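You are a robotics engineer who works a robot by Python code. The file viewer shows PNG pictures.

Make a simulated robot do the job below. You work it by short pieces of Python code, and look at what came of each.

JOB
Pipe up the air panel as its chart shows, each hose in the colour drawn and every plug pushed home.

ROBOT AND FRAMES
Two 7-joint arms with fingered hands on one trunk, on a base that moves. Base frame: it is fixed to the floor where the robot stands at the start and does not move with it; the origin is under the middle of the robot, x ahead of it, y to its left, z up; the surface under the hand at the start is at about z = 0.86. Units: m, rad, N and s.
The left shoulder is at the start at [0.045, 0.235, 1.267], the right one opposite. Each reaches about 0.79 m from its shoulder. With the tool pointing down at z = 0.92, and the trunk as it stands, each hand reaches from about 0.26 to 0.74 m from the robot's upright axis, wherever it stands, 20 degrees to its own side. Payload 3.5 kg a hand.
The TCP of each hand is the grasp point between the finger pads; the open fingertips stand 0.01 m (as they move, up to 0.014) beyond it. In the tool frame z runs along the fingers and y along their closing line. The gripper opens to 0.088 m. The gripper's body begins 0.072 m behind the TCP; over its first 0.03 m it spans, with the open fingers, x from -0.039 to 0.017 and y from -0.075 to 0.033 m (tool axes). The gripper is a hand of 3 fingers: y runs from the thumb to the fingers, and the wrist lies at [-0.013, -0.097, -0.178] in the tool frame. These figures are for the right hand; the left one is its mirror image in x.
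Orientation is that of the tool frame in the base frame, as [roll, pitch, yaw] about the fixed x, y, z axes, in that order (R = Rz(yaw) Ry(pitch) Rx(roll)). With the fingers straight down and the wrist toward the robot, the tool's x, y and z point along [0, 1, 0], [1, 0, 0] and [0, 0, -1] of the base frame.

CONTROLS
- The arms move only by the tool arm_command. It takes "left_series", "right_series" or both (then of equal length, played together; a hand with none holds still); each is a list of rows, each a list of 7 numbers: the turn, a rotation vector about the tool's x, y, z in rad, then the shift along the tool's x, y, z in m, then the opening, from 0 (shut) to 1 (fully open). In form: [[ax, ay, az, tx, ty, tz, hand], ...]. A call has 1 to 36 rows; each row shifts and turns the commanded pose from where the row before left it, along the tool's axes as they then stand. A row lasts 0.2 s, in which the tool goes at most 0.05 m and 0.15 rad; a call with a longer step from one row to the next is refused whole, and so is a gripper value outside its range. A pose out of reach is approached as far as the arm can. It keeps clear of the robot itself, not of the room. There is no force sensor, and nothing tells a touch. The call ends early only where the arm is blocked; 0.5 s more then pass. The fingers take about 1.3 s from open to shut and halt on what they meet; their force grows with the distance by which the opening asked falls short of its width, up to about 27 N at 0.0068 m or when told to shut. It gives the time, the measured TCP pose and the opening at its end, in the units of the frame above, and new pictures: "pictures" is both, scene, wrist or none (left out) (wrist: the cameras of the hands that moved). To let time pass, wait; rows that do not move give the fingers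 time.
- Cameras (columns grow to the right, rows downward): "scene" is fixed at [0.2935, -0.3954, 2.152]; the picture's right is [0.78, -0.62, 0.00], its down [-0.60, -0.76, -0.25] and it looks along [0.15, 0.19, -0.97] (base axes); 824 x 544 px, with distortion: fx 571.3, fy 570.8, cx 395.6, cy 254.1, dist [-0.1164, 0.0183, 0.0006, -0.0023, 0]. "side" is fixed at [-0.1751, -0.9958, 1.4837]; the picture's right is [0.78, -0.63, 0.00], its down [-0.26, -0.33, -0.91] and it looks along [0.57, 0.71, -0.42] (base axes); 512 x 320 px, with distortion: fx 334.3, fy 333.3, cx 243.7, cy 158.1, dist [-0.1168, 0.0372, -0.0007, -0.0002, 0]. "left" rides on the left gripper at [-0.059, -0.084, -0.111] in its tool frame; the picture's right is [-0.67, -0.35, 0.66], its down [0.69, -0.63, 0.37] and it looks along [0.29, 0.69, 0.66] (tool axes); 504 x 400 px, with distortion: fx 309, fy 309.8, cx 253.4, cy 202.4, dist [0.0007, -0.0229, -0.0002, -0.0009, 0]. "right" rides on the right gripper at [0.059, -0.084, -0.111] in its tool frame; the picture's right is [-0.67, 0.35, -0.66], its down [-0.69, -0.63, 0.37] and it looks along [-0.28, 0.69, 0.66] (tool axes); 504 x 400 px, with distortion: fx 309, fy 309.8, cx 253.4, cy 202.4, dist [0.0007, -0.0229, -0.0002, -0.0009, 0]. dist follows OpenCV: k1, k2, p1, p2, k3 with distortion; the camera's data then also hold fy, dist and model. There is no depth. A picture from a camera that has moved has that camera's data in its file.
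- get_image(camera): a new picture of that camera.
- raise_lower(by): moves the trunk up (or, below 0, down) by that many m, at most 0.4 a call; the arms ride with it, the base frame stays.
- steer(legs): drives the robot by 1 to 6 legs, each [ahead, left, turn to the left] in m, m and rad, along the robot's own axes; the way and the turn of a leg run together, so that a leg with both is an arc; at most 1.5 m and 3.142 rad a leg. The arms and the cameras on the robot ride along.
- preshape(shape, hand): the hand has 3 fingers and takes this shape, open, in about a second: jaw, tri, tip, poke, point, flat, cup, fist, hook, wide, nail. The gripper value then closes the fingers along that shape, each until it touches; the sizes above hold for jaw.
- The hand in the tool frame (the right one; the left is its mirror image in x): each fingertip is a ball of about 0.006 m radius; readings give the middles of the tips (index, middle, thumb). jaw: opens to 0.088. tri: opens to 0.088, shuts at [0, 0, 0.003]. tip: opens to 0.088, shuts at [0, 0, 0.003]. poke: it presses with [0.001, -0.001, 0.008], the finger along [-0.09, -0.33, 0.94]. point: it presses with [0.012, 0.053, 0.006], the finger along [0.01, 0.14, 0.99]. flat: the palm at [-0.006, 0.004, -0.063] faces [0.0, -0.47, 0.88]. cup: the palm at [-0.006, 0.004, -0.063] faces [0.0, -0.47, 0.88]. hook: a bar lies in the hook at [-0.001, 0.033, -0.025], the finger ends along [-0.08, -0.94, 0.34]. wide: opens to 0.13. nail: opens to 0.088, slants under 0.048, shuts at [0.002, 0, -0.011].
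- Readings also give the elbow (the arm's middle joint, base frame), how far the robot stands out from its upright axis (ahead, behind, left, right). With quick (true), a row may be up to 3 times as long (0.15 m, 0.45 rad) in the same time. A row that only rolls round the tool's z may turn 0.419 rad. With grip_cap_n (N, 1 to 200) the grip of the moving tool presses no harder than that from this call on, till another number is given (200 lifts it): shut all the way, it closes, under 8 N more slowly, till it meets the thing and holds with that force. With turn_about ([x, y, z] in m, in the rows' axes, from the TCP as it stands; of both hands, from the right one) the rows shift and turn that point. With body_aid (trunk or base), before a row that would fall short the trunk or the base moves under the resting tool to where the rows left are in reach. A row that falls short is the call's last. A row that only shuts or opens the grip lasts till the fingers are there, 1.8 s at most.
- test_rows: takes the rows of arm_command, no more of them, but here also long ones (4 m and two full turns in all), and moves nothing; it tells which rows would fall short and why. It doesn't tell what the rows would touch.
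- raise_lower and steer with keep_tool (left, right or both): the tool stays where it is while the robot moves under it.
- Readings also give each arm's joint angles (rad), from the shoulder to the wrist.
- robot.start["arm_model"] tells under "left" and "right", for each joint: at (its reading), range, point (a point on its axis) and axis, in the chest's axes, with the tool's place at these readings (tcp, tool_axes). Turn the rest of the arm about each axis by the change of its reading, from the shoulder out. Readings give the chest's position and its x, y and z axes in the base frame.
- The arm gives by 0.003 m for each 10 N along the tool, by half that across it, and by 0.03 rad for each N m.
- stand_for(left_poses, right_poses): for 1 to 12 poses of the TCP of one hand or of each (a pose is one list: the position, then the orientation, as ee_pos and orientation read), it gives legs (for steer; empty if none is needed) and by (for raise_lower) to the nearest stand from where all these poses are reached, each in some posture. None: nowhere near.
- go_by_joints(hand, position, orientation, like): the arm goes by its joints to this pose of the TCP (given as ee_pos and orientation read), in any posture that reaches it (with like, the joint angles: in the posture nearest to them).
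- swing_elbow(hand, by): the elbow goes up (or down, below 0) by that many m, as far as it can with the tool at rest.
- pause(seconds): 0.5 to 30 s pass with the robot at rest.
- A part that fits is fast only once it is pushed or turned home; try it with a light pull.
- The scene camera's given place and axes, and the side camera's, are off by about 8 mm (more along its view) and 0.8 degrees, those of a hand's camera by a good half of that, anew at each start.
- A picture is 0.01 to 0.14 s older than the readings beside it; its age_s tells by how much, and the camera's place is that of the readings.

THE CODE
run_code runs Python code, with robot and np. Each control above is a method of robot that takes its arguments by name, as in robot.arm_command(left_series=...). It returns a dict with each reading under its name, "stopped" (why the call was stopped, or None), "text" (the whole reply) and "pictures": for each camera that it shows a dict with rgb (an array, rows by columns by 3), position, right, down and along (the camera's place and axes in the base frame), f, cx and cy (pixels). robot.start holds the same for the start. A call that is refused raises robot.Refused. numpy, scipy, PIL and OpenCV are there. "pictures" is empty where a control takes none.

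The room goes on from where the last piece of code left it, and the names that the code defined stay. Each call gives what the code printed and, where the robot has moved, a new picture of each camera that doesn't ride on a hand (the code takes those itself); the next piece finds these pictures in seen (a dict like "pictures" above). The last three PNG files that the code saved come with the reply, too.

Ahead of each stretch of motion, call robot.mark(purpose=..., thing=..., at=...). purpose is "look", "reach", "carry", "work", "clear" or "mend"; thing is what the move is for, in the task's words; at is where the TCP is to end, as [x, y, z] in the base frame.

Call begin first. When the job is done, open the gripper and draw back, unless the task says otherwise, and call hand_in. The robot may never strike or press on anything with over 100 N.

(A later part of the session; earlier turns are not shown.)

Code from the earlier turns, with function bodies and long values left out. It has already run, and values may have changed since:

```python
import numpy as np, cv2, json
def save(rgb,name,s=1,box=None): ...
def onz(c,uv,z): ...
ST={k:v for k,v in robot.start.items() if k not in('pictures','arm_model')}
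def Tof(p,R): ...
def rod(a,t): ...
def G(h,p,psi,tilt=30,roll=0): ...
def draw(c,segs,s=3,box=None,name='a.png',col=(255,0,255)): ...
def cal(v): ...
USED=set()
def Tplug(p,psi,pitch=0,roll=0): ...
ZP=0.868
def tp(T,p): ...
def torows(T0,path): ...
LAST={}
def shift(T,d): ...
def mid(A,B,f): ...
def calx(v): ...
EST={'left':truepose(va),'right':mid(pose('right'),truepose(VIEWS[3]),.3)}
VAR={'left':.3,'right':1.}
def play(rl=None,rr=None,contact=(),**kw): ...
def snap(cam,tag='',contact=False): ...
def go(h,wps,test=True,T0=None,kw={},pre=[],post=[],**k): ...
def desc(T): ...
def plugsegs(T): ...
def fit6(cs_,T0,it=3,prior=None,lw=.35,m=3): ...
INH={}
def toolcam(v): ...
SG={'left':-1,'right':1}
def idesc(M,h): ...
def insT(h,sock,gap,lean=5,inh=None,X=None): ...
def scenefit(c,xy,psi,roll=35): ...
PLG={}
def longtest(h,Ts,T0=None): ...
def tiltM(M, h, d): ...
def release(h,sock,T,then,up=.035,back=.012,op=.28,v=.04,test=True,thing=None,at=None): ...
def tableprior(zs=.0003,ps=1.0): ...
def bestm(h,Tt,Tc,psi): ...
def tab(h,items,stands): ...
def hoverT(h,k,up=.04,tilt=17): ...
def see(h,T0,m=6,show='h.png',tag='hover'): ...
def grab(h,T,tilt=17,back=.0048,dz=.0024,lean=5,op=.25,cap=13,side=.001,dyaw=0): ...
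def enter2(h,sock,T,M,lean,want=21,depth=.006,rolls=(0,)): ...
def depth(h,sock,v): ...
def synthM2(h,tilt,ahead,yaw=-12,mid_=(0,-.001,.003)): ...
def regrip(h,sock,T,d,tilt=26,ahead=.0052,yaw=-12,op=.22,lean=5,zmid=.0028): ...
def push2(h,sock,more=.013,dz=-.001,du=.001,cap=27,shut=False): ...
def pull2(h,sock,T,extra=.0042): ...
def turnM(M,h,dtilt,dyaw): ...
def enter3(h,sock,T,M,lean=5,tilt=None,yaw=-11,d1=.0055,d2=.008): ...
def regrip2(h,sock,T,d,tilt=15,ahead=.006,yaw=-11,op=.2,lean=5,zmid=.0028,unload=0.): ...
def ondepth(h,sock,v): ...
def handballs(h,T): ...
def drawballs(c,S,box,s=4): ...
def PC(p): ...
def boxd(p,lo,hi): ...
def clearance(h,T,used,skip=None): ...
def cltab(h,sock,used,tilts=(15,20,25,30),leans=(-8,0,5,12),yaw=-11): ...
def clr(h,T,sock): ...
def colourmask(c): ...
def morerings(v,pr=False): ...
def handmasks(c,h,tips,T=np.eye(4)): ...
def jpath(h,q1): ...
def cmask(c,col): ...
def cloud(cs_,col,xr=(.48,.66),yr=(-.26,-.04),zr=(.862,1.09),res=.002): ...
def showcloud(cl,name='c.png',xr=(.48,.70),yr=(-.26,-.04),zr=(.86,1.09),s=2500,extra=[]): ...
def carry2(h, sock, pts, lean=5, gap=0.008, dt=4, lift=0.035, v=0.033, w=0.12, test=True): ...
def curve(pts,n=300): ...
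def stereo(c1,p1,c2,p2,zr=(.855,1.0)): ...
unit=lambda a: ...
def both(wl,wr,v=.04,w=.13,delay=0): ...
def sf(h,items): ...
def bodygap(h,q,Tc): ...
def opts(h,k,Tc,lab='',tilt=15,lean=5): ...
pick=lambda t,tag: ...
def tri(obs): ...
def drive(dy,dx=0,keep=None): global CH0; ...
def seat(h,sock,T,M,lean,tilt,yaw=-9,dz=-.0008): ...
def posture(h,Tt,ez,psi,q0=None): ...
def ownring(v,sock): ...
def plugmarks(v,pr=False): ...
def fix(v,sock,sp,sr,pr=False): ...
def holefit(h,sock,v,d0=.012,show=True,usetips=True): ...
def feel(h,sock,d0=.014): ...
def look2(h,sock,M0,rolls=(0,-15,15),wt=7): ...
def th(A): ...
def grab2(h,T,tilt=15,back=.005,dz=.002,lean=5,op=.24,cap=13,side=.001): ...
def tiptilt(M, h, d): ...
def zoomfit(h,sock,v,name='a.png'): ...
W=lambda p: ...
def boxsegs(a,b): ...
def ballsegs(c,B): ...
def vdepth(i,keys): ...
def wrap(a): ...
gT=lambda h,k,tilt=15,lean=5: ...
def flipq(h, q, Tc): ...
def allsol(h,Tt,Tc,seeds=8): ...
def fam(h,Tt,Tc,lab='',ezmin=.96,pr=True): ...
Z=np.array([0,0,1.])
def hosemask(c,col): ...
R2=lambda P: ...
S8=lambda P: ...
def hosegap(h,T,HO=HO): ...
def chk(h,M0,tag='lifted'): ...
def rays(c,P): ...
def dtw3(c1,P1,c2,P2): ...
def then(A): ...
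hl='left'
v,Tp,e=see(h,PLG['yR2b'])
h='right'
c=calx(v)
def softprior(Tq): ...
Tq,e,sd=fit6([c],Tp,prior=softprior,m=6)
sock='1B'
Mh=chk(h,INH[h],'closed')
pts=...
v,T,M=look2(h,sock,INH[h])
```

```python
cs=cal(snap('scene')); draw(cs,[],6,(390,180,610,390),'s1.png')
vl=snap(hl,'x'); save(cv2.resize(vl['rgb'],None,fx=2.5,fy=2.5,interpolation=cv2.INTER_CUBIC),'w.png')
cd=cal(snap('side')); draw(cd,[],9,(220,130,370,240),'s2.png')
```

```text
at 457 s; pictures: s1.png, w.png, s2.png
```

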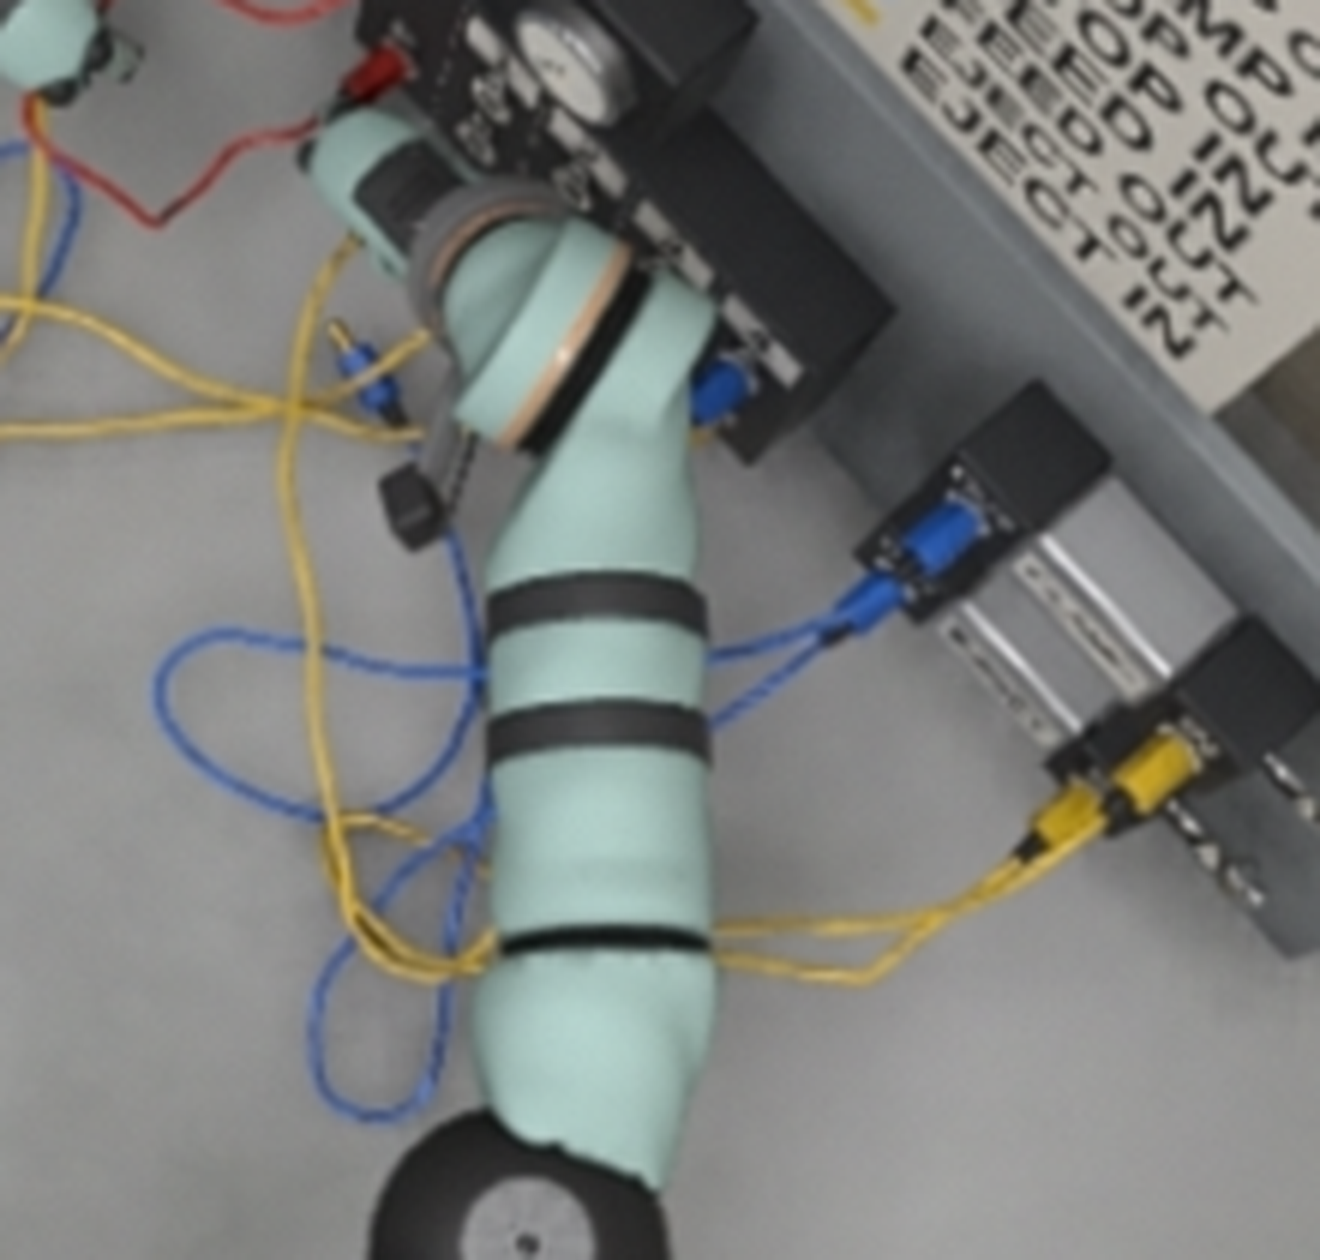

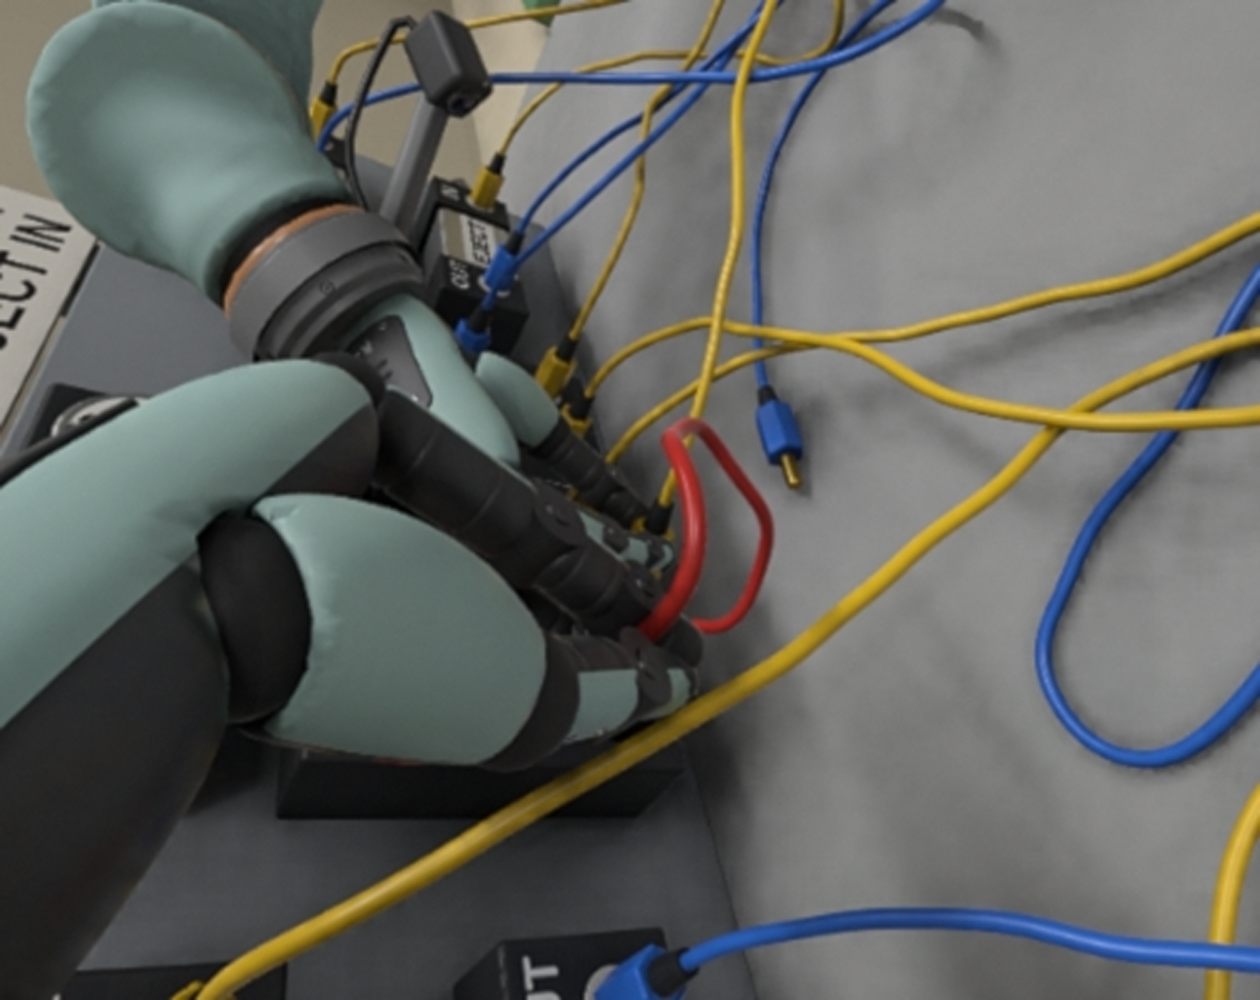

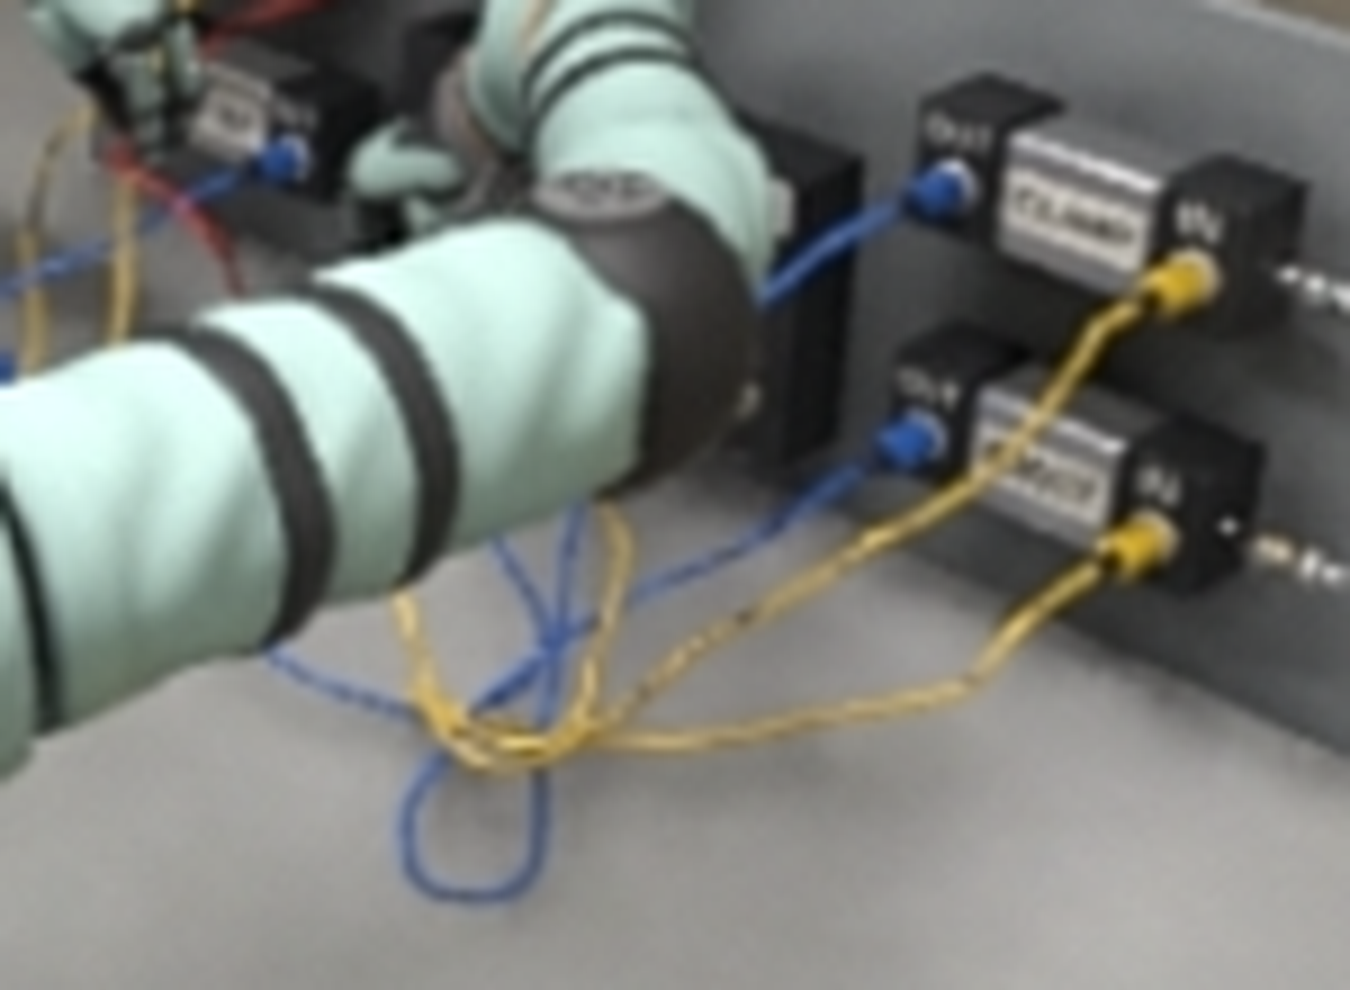

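```python
INH[h]=M; EST[h]=T; VAR[h]=.1
Ti=insT(h,sock,.0055,5,tiltM(M,h,2)); print(clr(h,Ti,sock),'|',clr(h,insT(h,sock,-.0105,5,tiltM(M,h,2)),sock)); print(longtest(h,[Ti,insT(h,sock,-.024,5,turnM(M,h,0,-12))]))
go(h,[(Ti,0)],v=.008,w=.07)
v,T,M=look2(h,sock,M); print(ST['right_opening'])
```

```text
plugs 16 valves 27 gauge 49 | valves 11 plugs 13 gauge 35
every row is in reach
right at [ 0.6413 -0.1489  0.9276] err mm [-0.22 -1.68  1.34] mrad [ 0.3  0.5 -1.3] open 0.009 
  q [1.84, 0.618, -1.552, 1.346, -1.737, 0.579, 2.567] elbow [0.3907, -0.4892, 1.1387] chest [0.0392, -0.2144, 1.0913]
loc right ['FI', '1A', '2B', 'SI'] tcp shift mm [ 0.23 -0.79  1.06] rot [-0.1 -1.   0.2] max px 0.51
in hand c(mm) [-1.6 -0.9  4. ] tilt 29.7 yaw 8.6 tip(mm) [-25.1   3.2  17.4] e 0.96 tips [[-4.8, 11.9, -2.4], [7.6, 8.7, 5.0], [-2.6, -10.2, -0.0]] c [ 0.6447 -0.1485  0.9239] yaw 3.9 pitch 0.2 roll 53.4 
1B: tip depth -6.3 right 0.3 up 2.0 mm | axis right -2.2 up 0.3 deg
0.009
at 459 s; pictures: scene, side, a.png, w.png
```

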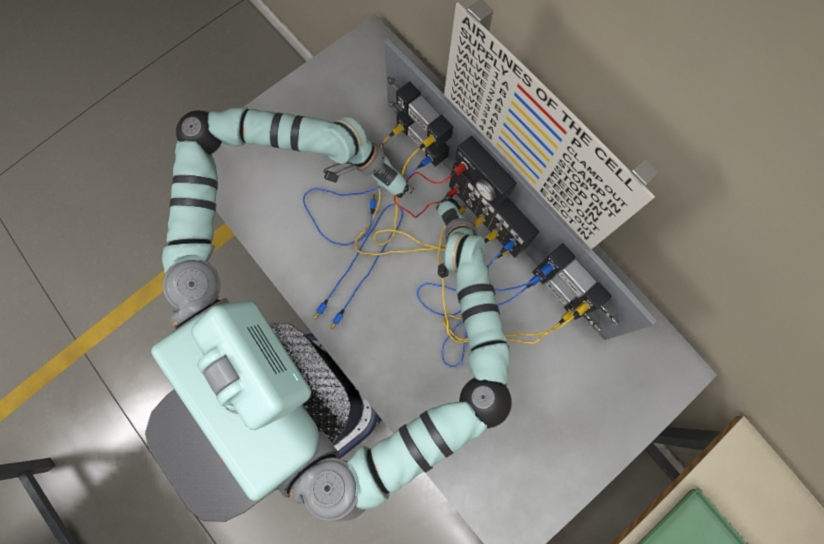

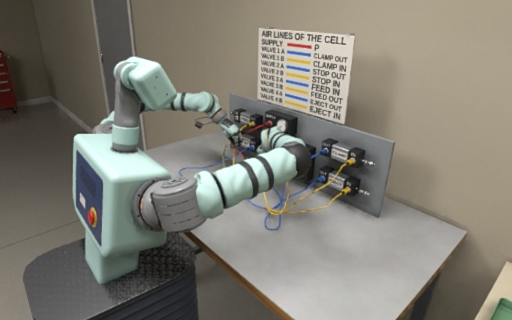

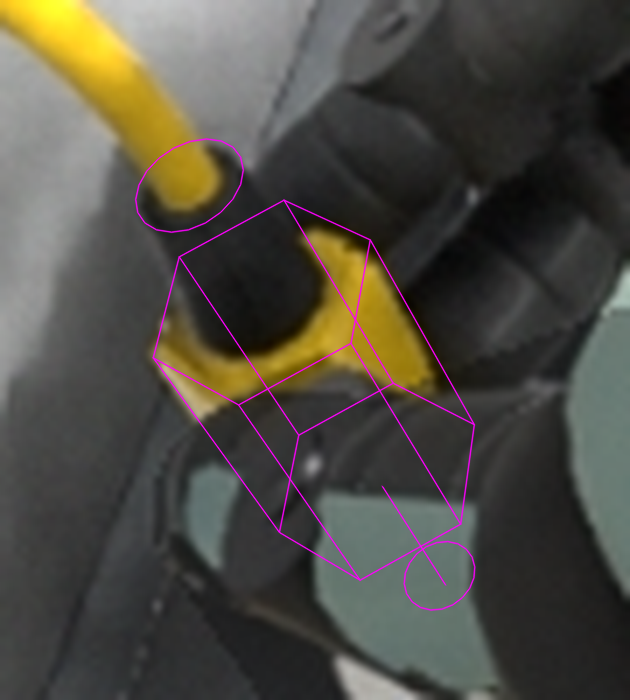

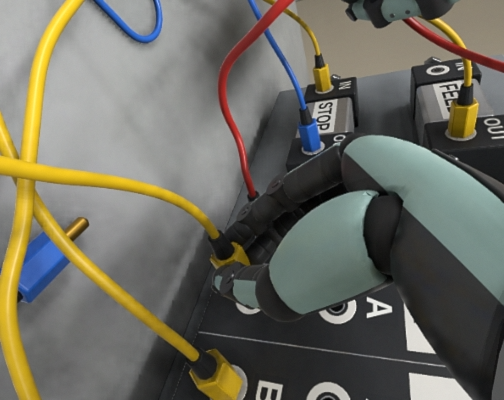

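```python
def avgM(A,B,f=.5):
    a1,a2=A[:3,0],B[:3,0]; am=unit((1-f)*a1+f*a2); cr=np.cross(a2,am); Rr=rod(unit(cr),np.arcsin(np.linalg.norm(cr))) if np.linalg.norm(cr)>1e-6 else np.eye(3)
    return Tof((1-f)*A[:3,3]+f*B[:3,3],Rr@B[:3,:3])
print(ST['right_fingertips']); Ma=avgM(INH[h],M); print(idesc(Ma,h))
v,T,M,d=enter3(h,sock,T,Ma,lean=5,tilt=None,yaw=2,d1=.007,d2=.0105); print(ST['right_opening']); save(v['rgb'],'w.png')
```

```text
[[0.0063, 0.0102, 0.0029], [-0.0092, 0.0092, 0.0035], [-0.0013, -0.011, 0.0024]]
c(mm) [-1.9 -0.8  4.4] tilt 28.7 yaw 7.4 tip(mm) [-25.6   2.8  17.4]
aim c(mm) [-1.9 -1.   4.4] tilt 28.7 yaw 2.0 tip(mm) [-25.8  -0.   17.5]
loc right ['FI', '2B', 'SI', 'FO'] tcp shift mm [0.82 0.61 0.89] rot [-1.6 -0.4 -1.3] max px 0.73
hand vs command: depth -2.2 right 0.2 up 1.1 mm [-1.9  4.8 -8. ]
1B in bore: depth 7.3 axis right -0.8 up 2.0 deg | centre right 0.1 up -0.5 mm | e 0.82
c(mm) [-0.4 -1.   5.3] tilt 26.6 yaw 3.5 tip(mm) [-24.8   0.6  17.6] | tips (along,right,up) [[-6.9, -10.5, -1.5], [6.6, -9.1, 7.5], [-3.5, 9.7, 0.4]] TCP to face 22.8
0.0074
at 461 s; pictures: scene, side, a.png, w.png
```

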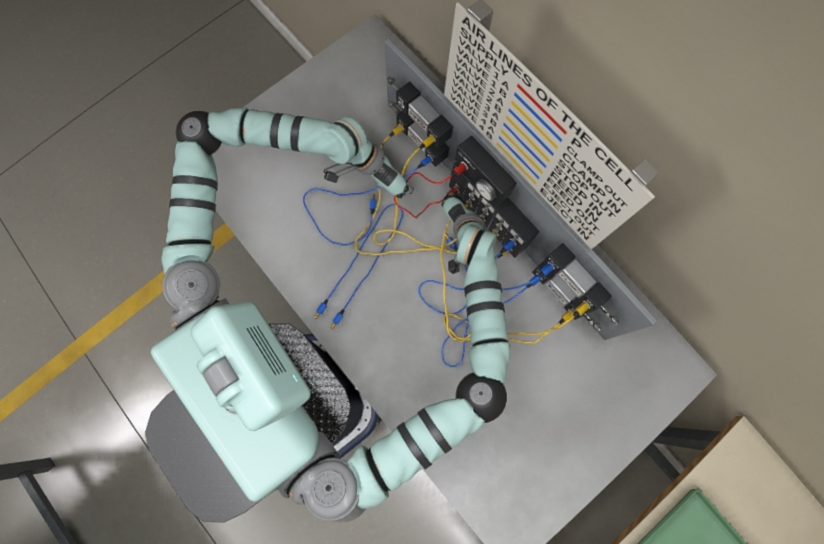

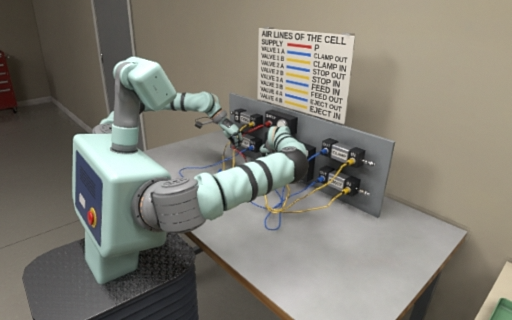

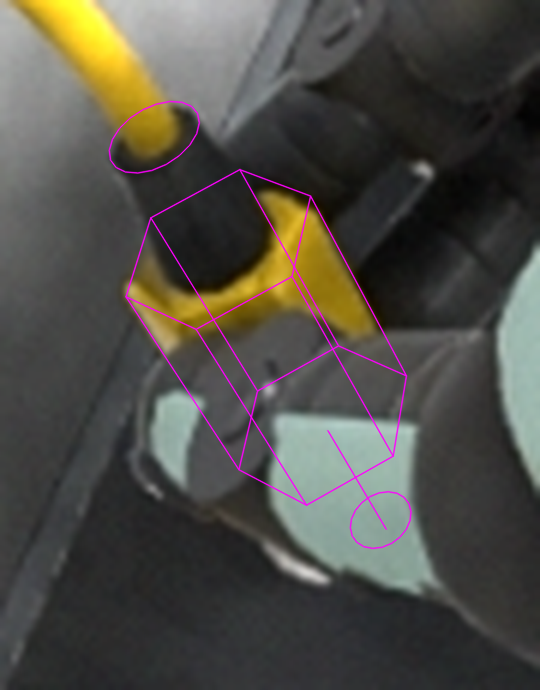

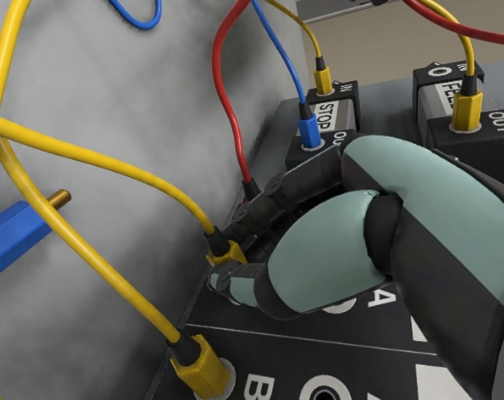

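```python
Ms=synthM2(h,21,.0062,-10,(0,-.001,.0012)); print(clr(h,insT(h,sock,-.0073,5,Ms),sock),'|',clr(h,insT(h,sock,-.0185,5,Ms),sock))
v,T,M,d=regrip2(h,sock,T,.0073,tilt=21,ahead=.0062,yaw=-10,op=.25,lean=5,zmid=.0012,unload=.0005); save(v['rgb'],'w.png')
```

```text
plugs 11 gauge 16 supply 17 | supply 6 valves 6 gauge 9
loc right ['FI', '2B'] tcp shift mm [0.23 1.34 0.79] rot [ 0.3 -0.5  0.5] max px 0.19
hand vs command: depth 0.3 right -1.5 up -0.4 mm [-0.9 -0.1 -3.8]
1B in bore: depth 9.9 axis right 1.3 up 3.7 deg | centre right -0.6 up -1.4 mm | e 0.85
c(mm) [-7.4 -3.5  4.9] tilt 17.2 yaw -10.7 tip(mm) [-33.1  -8.6  12.9] | tips (along,right,up) [[-16.3, -17.9, -1.1], [-2.3, -20.7, 2.6], [-5.1, 15.5, -1.2]] TCP to face 26.5
wanted c(mm) [-5.7 -2.1  3.4] tilt 21.0 yaw -10.0 tip(mm) [-30.8  -6.8  13. ]
at 464 s; pictures: scene, side, a.png, w.png
```

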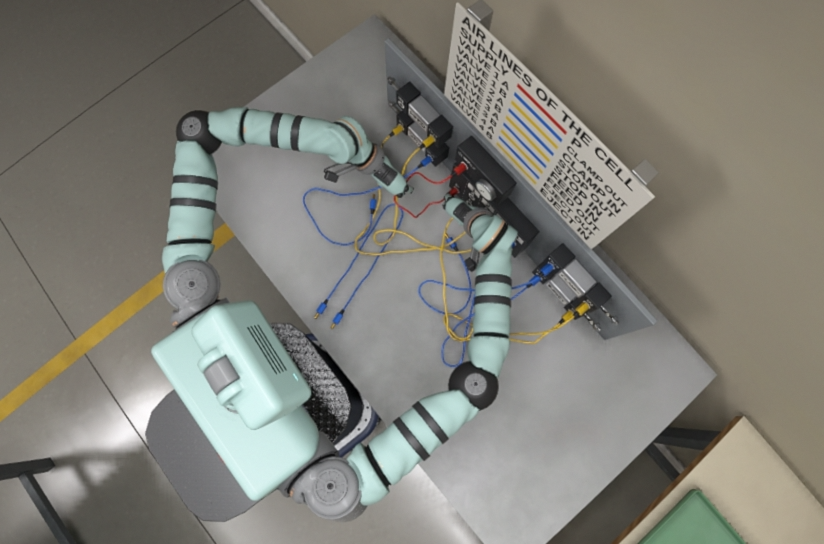

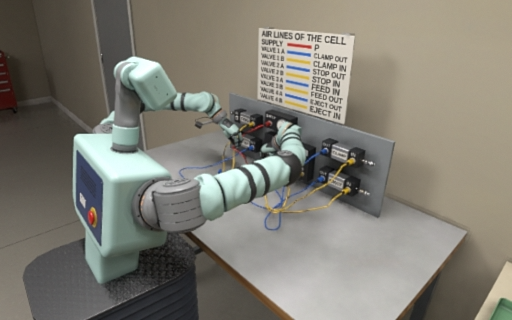

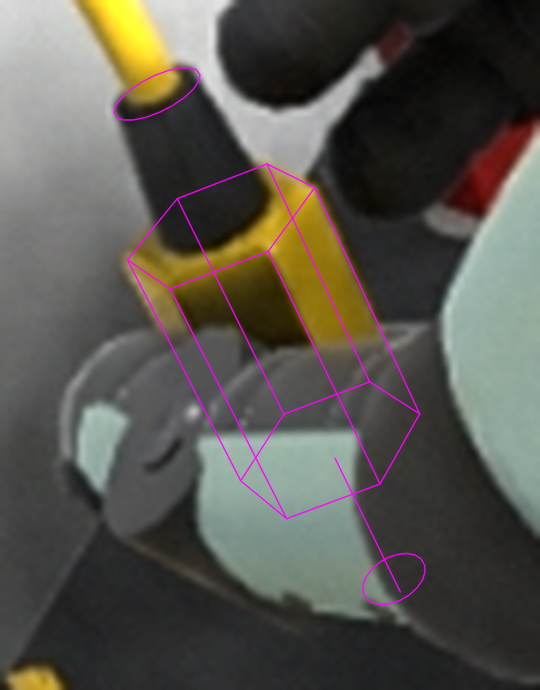

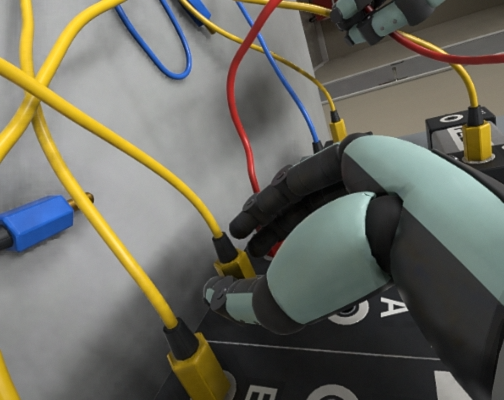

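```python
d1=ondepth(h,sock,v); dd=.5*(d1*1e-3+d)
Ms=synthM2(h,21,.0058,-10,(0,-.001,.0016)); Tg=insT(h,sock,-dd,5,Ms); print(np.round((Tg[:3,3]-T[:3,3])*1e3,1))
EST[h]=T; VAR[h]=.1; play(rr=torows(T,[(Tg,.25)]),contact=(h,))
v,T,M,d=push2(h,sock,more=.0148-dd+.0058,dz=-.0008,du=.0008,shut=True); dd=ondepth(h,sock,v); zoomfit(h,sock,v)
```

```text
1B depth on axis 8.32
[ 1.8 -1.5  0.8]
loc right ['FI', '2B'] tcp shift mm [ 0.08 -0.29  0.02] rot [-0.4 -0.3  0.3] max px 0.06
hand vs command: depth -4.3 right 0.0 up 1.7 mm [2.7 0.7 0.8]
1B in bore: depth 14.8 axis right -0.4 up 1.1 deg | centre right 0.1 up -0.4 mm | e 0.78
c(mm) [-3.6 -1.1  4.4] tilt 19.9 yaw -9.6 tip(mm) [-28.9  -5.7  13.5] | tips (along,right,up) [[-11.5, -9.6, -1.6], [1.9, -9.0, 4.7], [-4.3, 8.7, -0.2]] TCP to face 17.6
1B depth on axis 14.62
1B in bore: depth 14.7 axis right -0.5 up 1.1 deg | centre right 0.1 up -0.4 mm | e 0.78
at 468 s; pictures: scene, side, a.png
```

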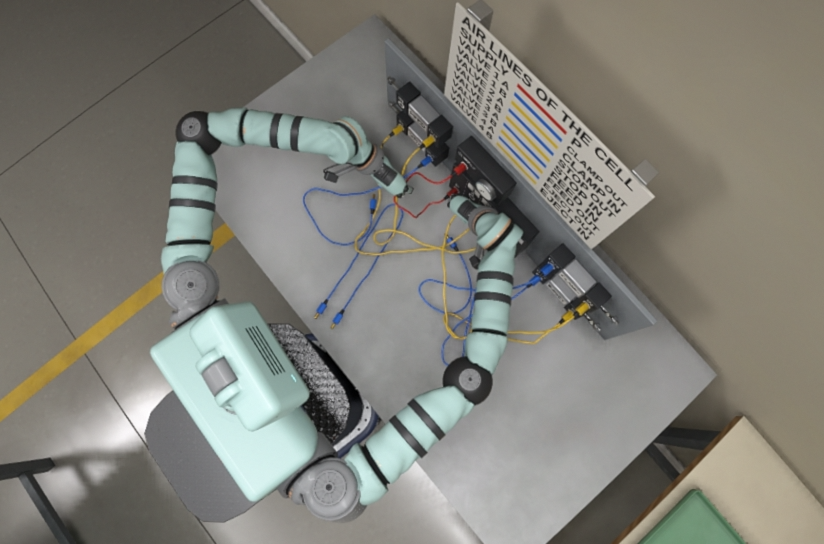

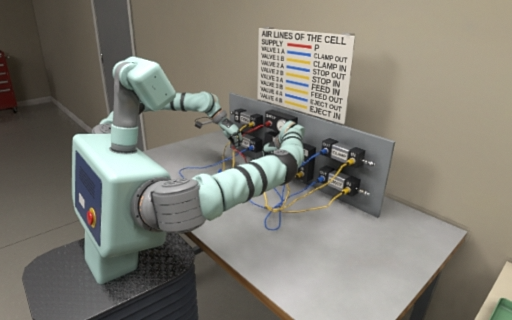

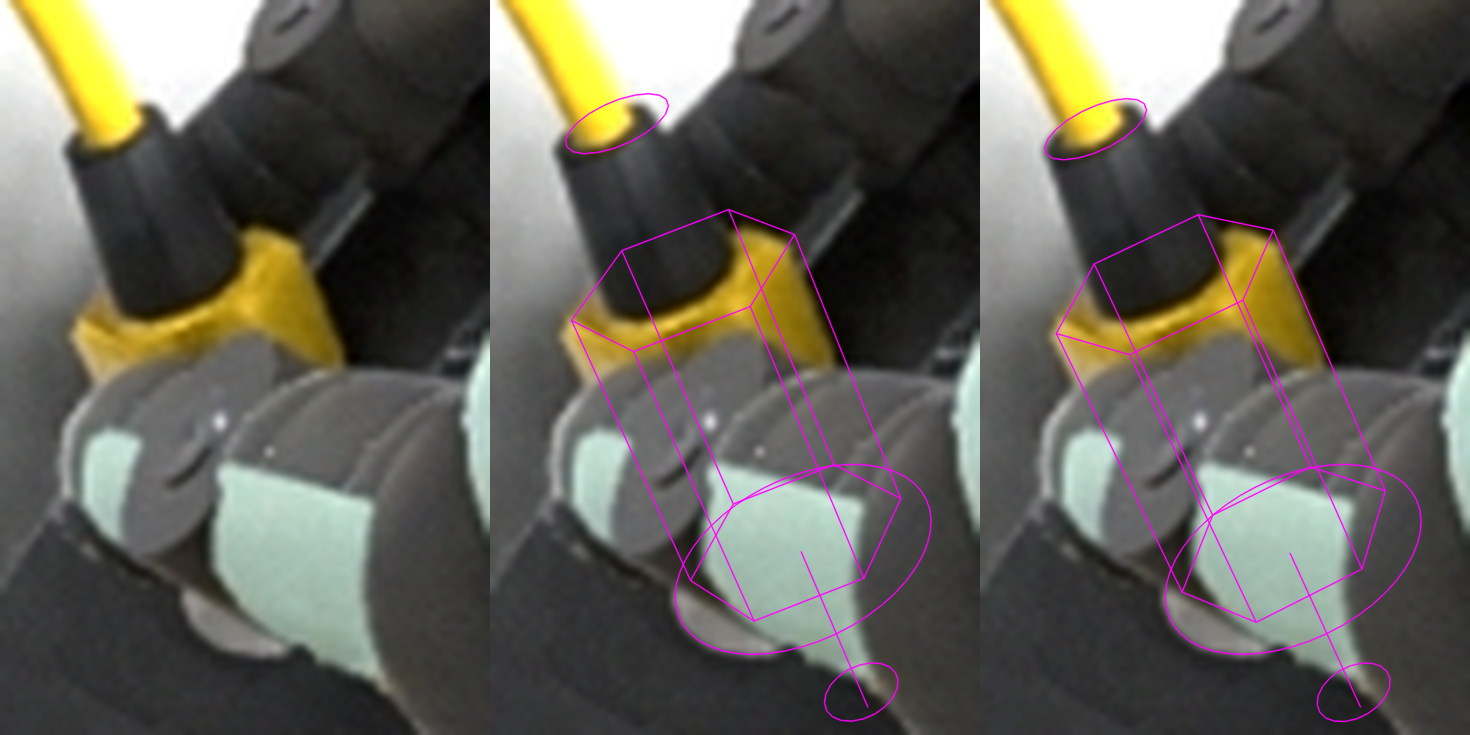

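```python
v,T,M,d=pull2(h,sock,T,extra=.0036); dd=ondepth(h,sock,v); T1B=T.copy(); v1B=v
cs=cal(snap('scene')); draw(cs,[],10,(400,195,500,315),'s1.png')
vl=snap(hl,'x'); fix(vl,None,.002,.004); save(cv2.resize(vl['rgb'],None,fx=2.5,fy=2.5,interpolation=cv2.INTER_CUBIC),'w.png'); save(cv2.resize(v['rgb'],None,fx=2,fy=2,interpolation=cv2.INTER_CUBIC),'r.png')
```

```text
loc right ['FI', '2B'] tcp shift mm [0.78 0.39 0.65] rot [ 0.7 -0.2 -1.2] max px 0.09
hand vs command: depth 0.6 right 1.0 up 1.1 mm [ 1.4 -4.8 -2.3]
1B in bore: depth 14.8 axis right -1.7 up 0.7 deg | centre right 0.5 up -0.0 mm | e 0.87
c(mm) [-6.3 -1.9  5.3] tilt 20.7 yaw -8.2 tip(mm) [-31.6  -5.8  14.8] | tips (along,right,up) [[-12.5, -9.9, -1.6], [0.1, -10.0, 3.8], [-4.5, 11.0, 0.3]] TCP to face 20.5
1B depth on axis 15.25
loc left ['4B'] tcp shift mm [ 0.48  0.56 -0.32] rot [0.6 0.  0.9] max px 0.16
at 469 s; pictures: scene, side, s1.png, w.png, r.png
```

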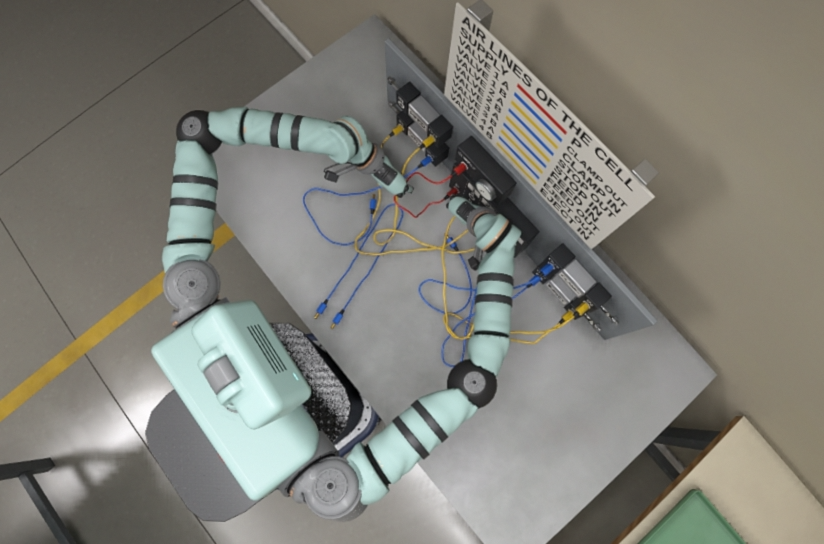

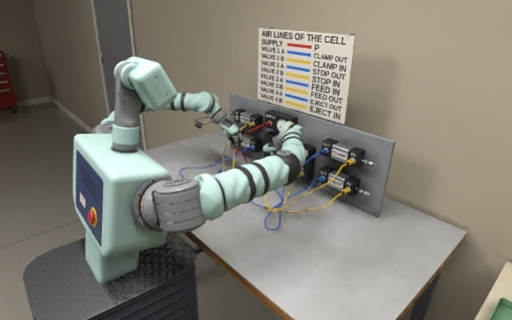

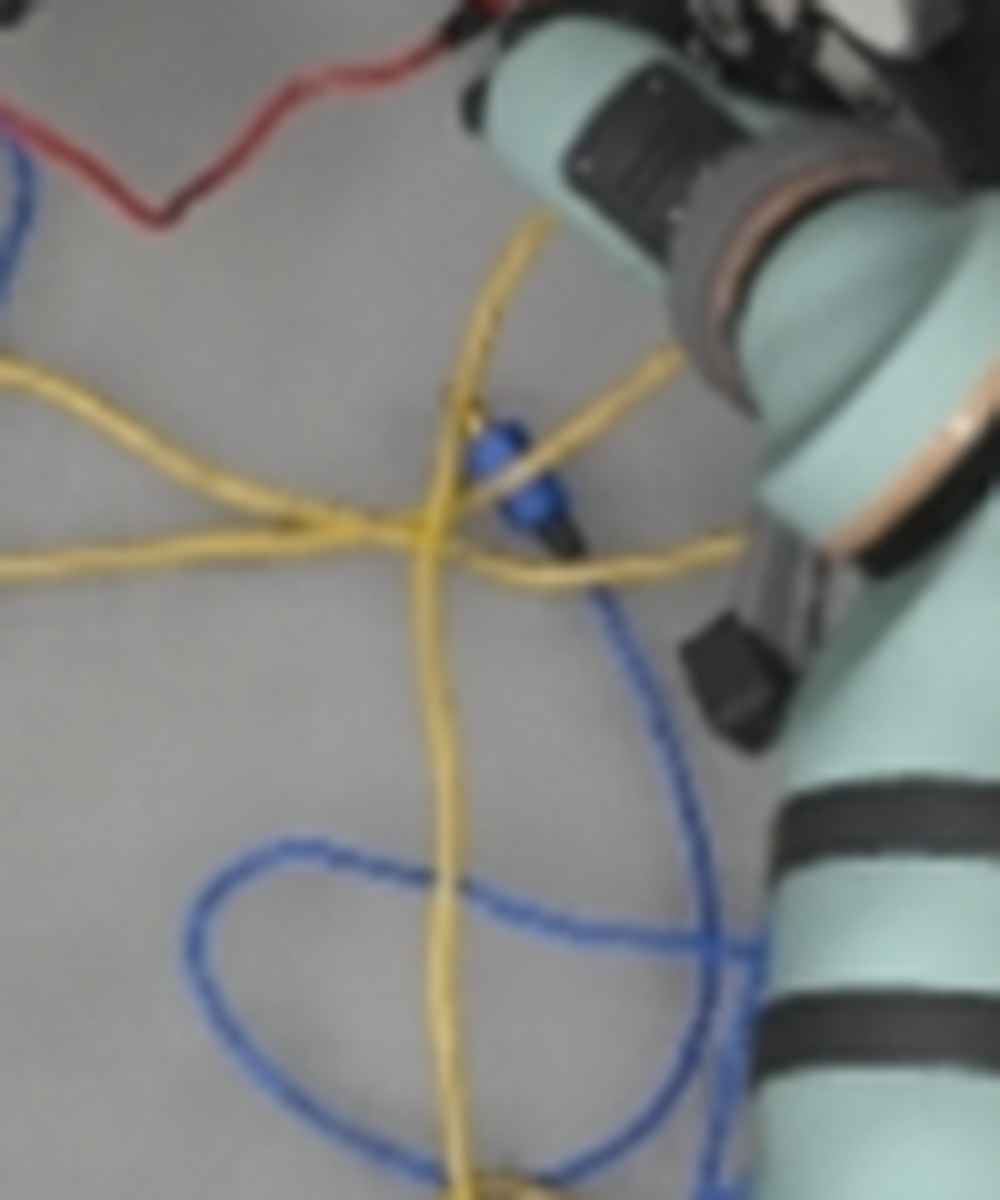

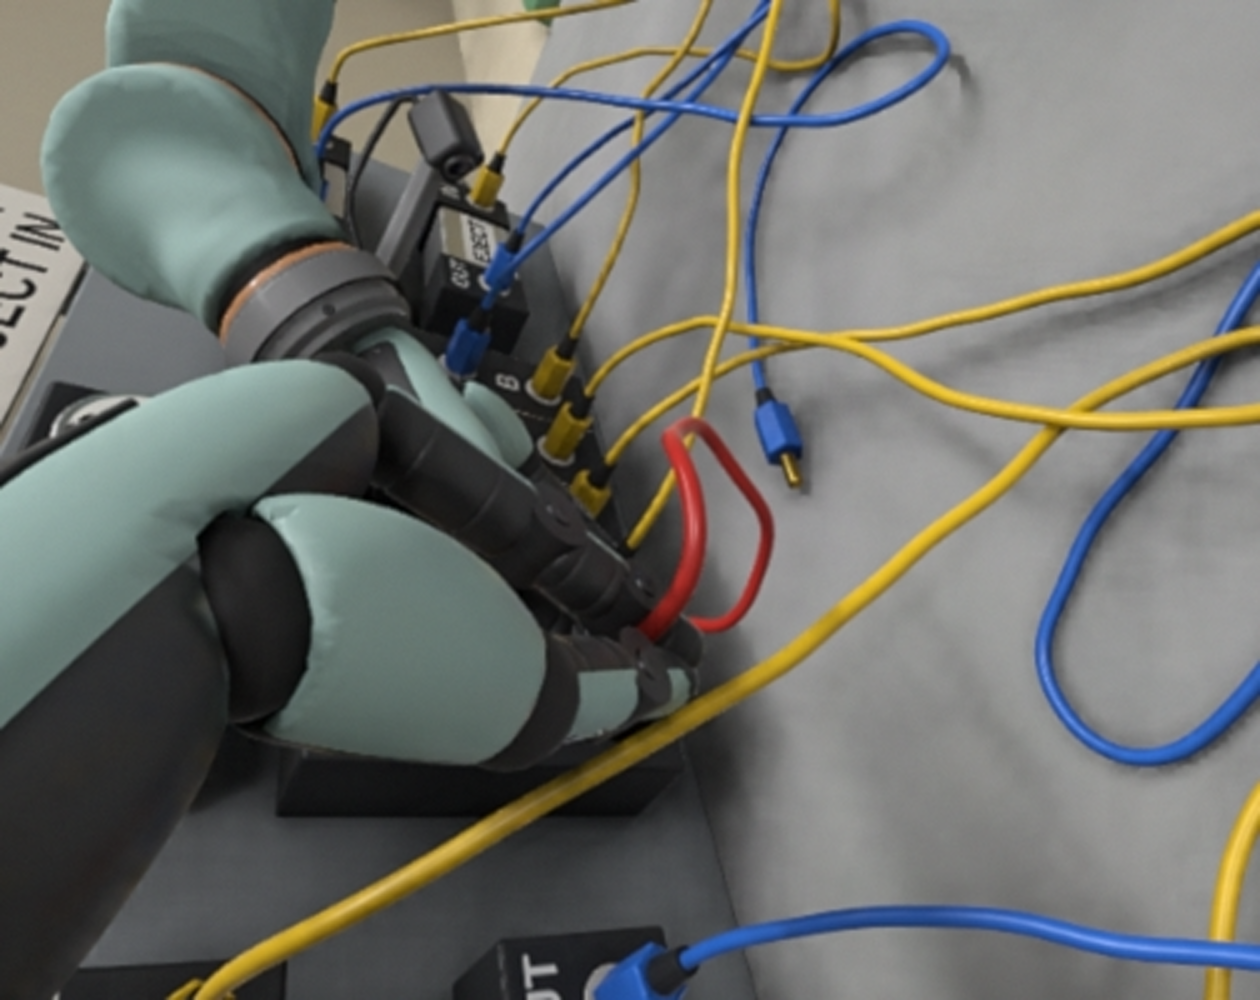

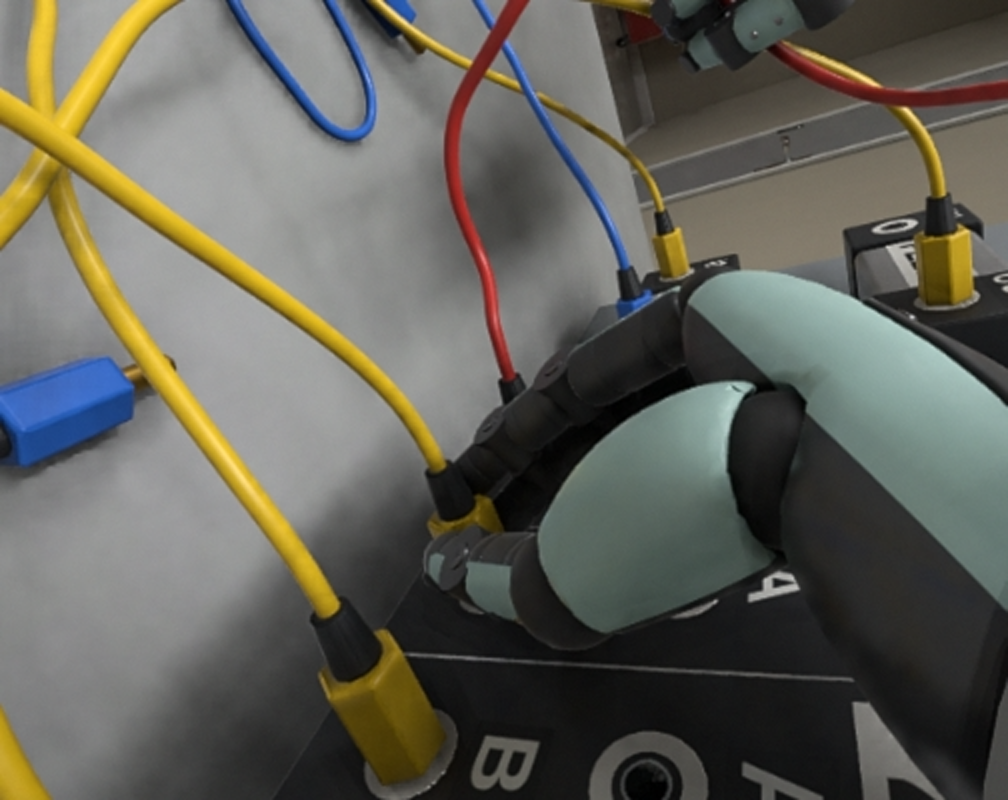

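```python
USED.add('1B'); cl=calx(vl)
S10=lambda P:[(400+x/10-.45,195+y/10-.45) for x,y in P]; L25=lambda P:[(x/2.5-.3,y/2.5-.3) for x,y in P]
HO={}
HO['1B']=stereo(cs,S10([(545,215),(490,310),(455,430),(425,560),(435,700),(448,850),(440,980),(455,1130)]),cl,L25([(615,570),(632,545),(665,490),(700,410),(720,330),(733,250),(738,160),(758,80),(775,0),(785,-40)]),zr=(.88,.98))
HO['2B']=stereo(cs,S10([(685,350),(600,415),(510,480),(430,525),(300,540),(150,555),(0,570)]),cl,L25([(608,465),(650,415),(720,370),(790,347),(900,330),(1050,293),(1150,272),(1260,222)]),zr=(.863,.93))
HO['3B']=stereo(cs,S10([(745,542),(650,565),(550,577),(430,540),(330,520),(210,480),(100,415),(0,370)]),cl,L25([(588,395),(625,355),(700,323),(780,332),(860,348),(950,400),(1080,418),(1260,415)]),zr=(.87,.95))
HO['st']=stereo(cs,S10([(590,575),(650,700),(700,850),(710,1000),(660,1110),(550,1180)]),cl,L25([(765,400),(752,300),(752,220),(775,150),(810,85),(850,45),(915,25)]),zr=(.862,.9))
HO['CO']=stereo(cs,S10([(290,1100),(200,970),(230,880),(310,848),(450,885),(580,932),(760,950)]),cl,L25([(850,45),(915,25),(945,55),(900,105),(830,121),(740,118),(620,100),(480,88),(380,98),(330,130)]),zr=(.865,1.02))
for k,X in HO.items(): print(k,np.round(X[:,:3],3).tolist(),np.round(X[:,3].max(),1))
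T0=Tplug(np.array([.602,-.18,ZP]),np.radians(85),0,np.radians(35)); cl['occ']=hosemask(cl,'y')|hosemask(cl,'r')
T_,e,sd=fit6([cl],scenefit(cs,np.ravel(onz(cs,np.array([[451.5,242.3]]),ZP))[:2],85)[0],prior=tableprior(),m=4); print(desc(T_),e); PLG['bC1']=T_
```

```text
1B [[0.632, -0.149, 0.922], [0.609, -0.158, 0.919], [0.585, -0.174, 0.917], [0.56, -0.194, 0.918], [0.542, -0.22, 0.918], [0.523, -0.248, 0.917], [0.503, -0.269, 0.914], [0.485, -0.297, 0.91]] 0.3
2B [[0.637, -0.193, 0.922], [0.613, -0.192, 0.918], [0.589, -0.19, 0.909], [0.571, -0.185, 0.898], [0.547, -0.168, 0.889], [0.52, -0.147, 0.878], [0.492, -0.127, 0.872]] 0.4
3B [[0.619, -0.235, 0.918], [0.6, -0.226, 0.916], [0.582, -0.213, 0.91], [0.566, -0.19, 0.911], [0.553, -0.171, 0.903], [0.538, -0.146, 0.9], [0.529, -0.117, 0.895], [0.518, -0.095, 0.895]] 0.4
st [[0.6, -0.212, 0.865], [0.592, -0.243, 0.863], [0.578, -0.278, 0.864], [0.557, -0.306, 0.863], [0.532, -0.319, 0.863], [0.502, -0.316, 0.865]] 0.2
CO [[0.467, -0.265, 0.869], [0.466, -0.232, 0.892], [0.485, -0.219, 0.887], [0.502, -0.227, 0.901], [0.519, -0.254, 0.913], [0.532, -0.281, 0.924], [0.553, -0.311, 0.959]] 0.3
c [ 0.601  -0.1843  0.8685] yaw 85.2 pitch 0.0 roll 35.5 tip [ 0.6033 -0.1571  0.8686] 0.46557649493936687
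at 469 s; pictures: none, as the robot has not moved
```

```python
HO['4A']=np.array([(0.64,-0.283,0.969),(0.60,-0.293,0.955),(0.565,-0.315,0.925),(0.52,-0.35,0.895)])
HO['4B']=np.array([(0.64,-0.283,0.923),(0.60,-0.29,0.915),(0.57,-0.32,0.90),(0.52,-0.36,0.90)])
HO['COup']=np.array([(0.643,-0.375,1.046),(0.61,-0.37,1.03),(0.58,-0.345,0.995),(0.553,-0.311,0.959),(.532,-.281,.924)])
HH={k:HO[k] for k in('1B','3B','4A','4B','COup')}
P0=np.array([.586,-.258,.8712])
for ps in(15,25,35):
    for tl in(14,18,22):
        Tx=G(h,P0,ps,tl,SG[h]*5); print(ps,tl,clr(h,Tx,None),'|',hosegap(h,Tx,HH))
Tx=G(h,np.array([.55,-.245,.871]),25,15,SG[h]*5); print('pick',clr(h,Tx,None),'|',hosegap(h,Tx,HH))
for tl in(15,18,21,24,27):
    for ln in(5,10):
        M1=synthM2(h,tl,.0055,-2); M2=synthM2(h,tl,.004,-10); print('1A',tl,ln,'entry',clr(h,insT(h,'1A',-.0055,ln,M1),'1A'),'| home',clr(h,insT(h,'1A',-.015,ln,M2),'1A'))
```

```text
15 14 plugs 16 cyl 55 valves 67 | 1B 15 3B 8 4A -10 4B -5 COup -31
15 18 plugs 28 cyl 67 valves 75 | 1B 13 3B 10 4A -8 4B -4 COup -28
15 22 plugs 40 cyl 79 valves 82 | 1B 11 3B 13 4A -5 4B -2 COup -27
25 14 plugs -4 cyl 35 valves 53 | 1B 16 3B 11 4A -14 4B -9 COup -37
25 18 plugs 7 cyl 46 valves 63 | 1B 14 3B 13 4A -12 4B -8 COup -38
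25 22 plugs 19 cyl 58 valves 72 | 1B 12 3B 16 4A -10 4B -7 COup -32
35 14 plugs -22 cyl 15 valves 36 | 1B 17 3B 14 4A -17 4B -11 COup -39
35 18 plugs -13 cyl 26 valves 47 | 1B 16 3B 16 4A -16 4B -11 COup -44
35 22 plugs -2 cyl 36 valves 58 | 1B 15 3B 19 4A -15 4B -11 COup -41
pick plugs 36 cyl 74 valves 83 | 1B -7 3B 28 4A 11 4B 26 COup -14
1A 15 5 entry gauge 1 supply 13 valves 16 | home gauge -16 supply -5 valves 7
1A 15 10 entry gauge 1 supply 13 valves 16 | home gauge -14 supply -5 valves 7
1A 18 5 entry gauge 7 valves 17 supply 19 | home gauge -10 supply 1 valves 8
1A 18 10 entry gauge 7 valves 17 supply 19 | home gauge -9 supply 1 valves 8
1A 21 5 entry gauge 13 valves 18 plugs 23 | home gauge -4 supply 7 valves 9
1A 21 10 entry gauge 13 valves 18 supply 25 | home gauge -3 supply 7 valves 9
1A 24 5 entry gauge 17 valves 19 plugs 25 | home gauge 2 valves 10 supply 13
1A 24 10 entry gauge 17 valves 19 supply 28 | home gauge 3 valves 10 supply 13
1A 27 5 entry valves 20 gauge 22 plugs 27 | home gauge 7 valves 11 supply 19
1A 27 10 entry valves 20 gauge 22 plugs 30 | home gauge 8 valves 11 supply 19
at 469 s; pictures: none, as the robot has not moved
```

```python
ps=18; a_h=np.array([np.cos(np.radians(ps)),np.sin(np.radians(ps)),0]); l_h=np.cross(Z,a_h)
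nrm=np.array([-np.sin(np.radians(70)),np.cos(np.radians(70)),0])
Tpn=G(h,P0+nrm*.003,ps,15,SG[h]*5); H=shift(Tpn,[-.004,.002,.062])
def then(A):
    B1=mid(A,H,.6); B1[:3,3]=[.595,-.215,.99]
    return [(B1,.3),(H,.3,.6)]
release(h,'1B',T1B,then,op=.27,up=.038,back=.022,thing='blue hose (to draw its plug out)',at=Tpn[:3,3]); LAST['thing']='blue hose plug'
v=snap(h,'pocket'); v['tipsread']=v['tips']; Tt=fix(v,None,.001,.0025); EST[h]=Tt; VAR[h]=.2
tipsT=[tp(Tpn,p) for p in([.005,.026,.003],[-.009,.026,.003],[0,-.026,.002])]
draw(calx(v),[curve(HO['st'][:,:3],40)]+[np.array([p]) for p in tipsT]+plugsegs(PLG['bC1']),2,None,'w.png')
```

```text
right at [ 0.5764 -0.2554  0.933 ] err mm [-2.78 -0.43 -0.2 ] mrad [ 2.1 10.8  0.1] open 0.0229 
  q [1.658, 0.874, -1.309, 1.4, -1.237, 1.143, 1.548] elbow [0.3712, -0.5732, 1.116] chest [0.0376, -0.2142, 1.0909]
loc right ['2A'] tcp shift mm [-0.02 -0.11 -0.34] rot [-0.3  0.3 -0.1] max px 0.00
at 473 s; pictures: scene, side, w.png
```

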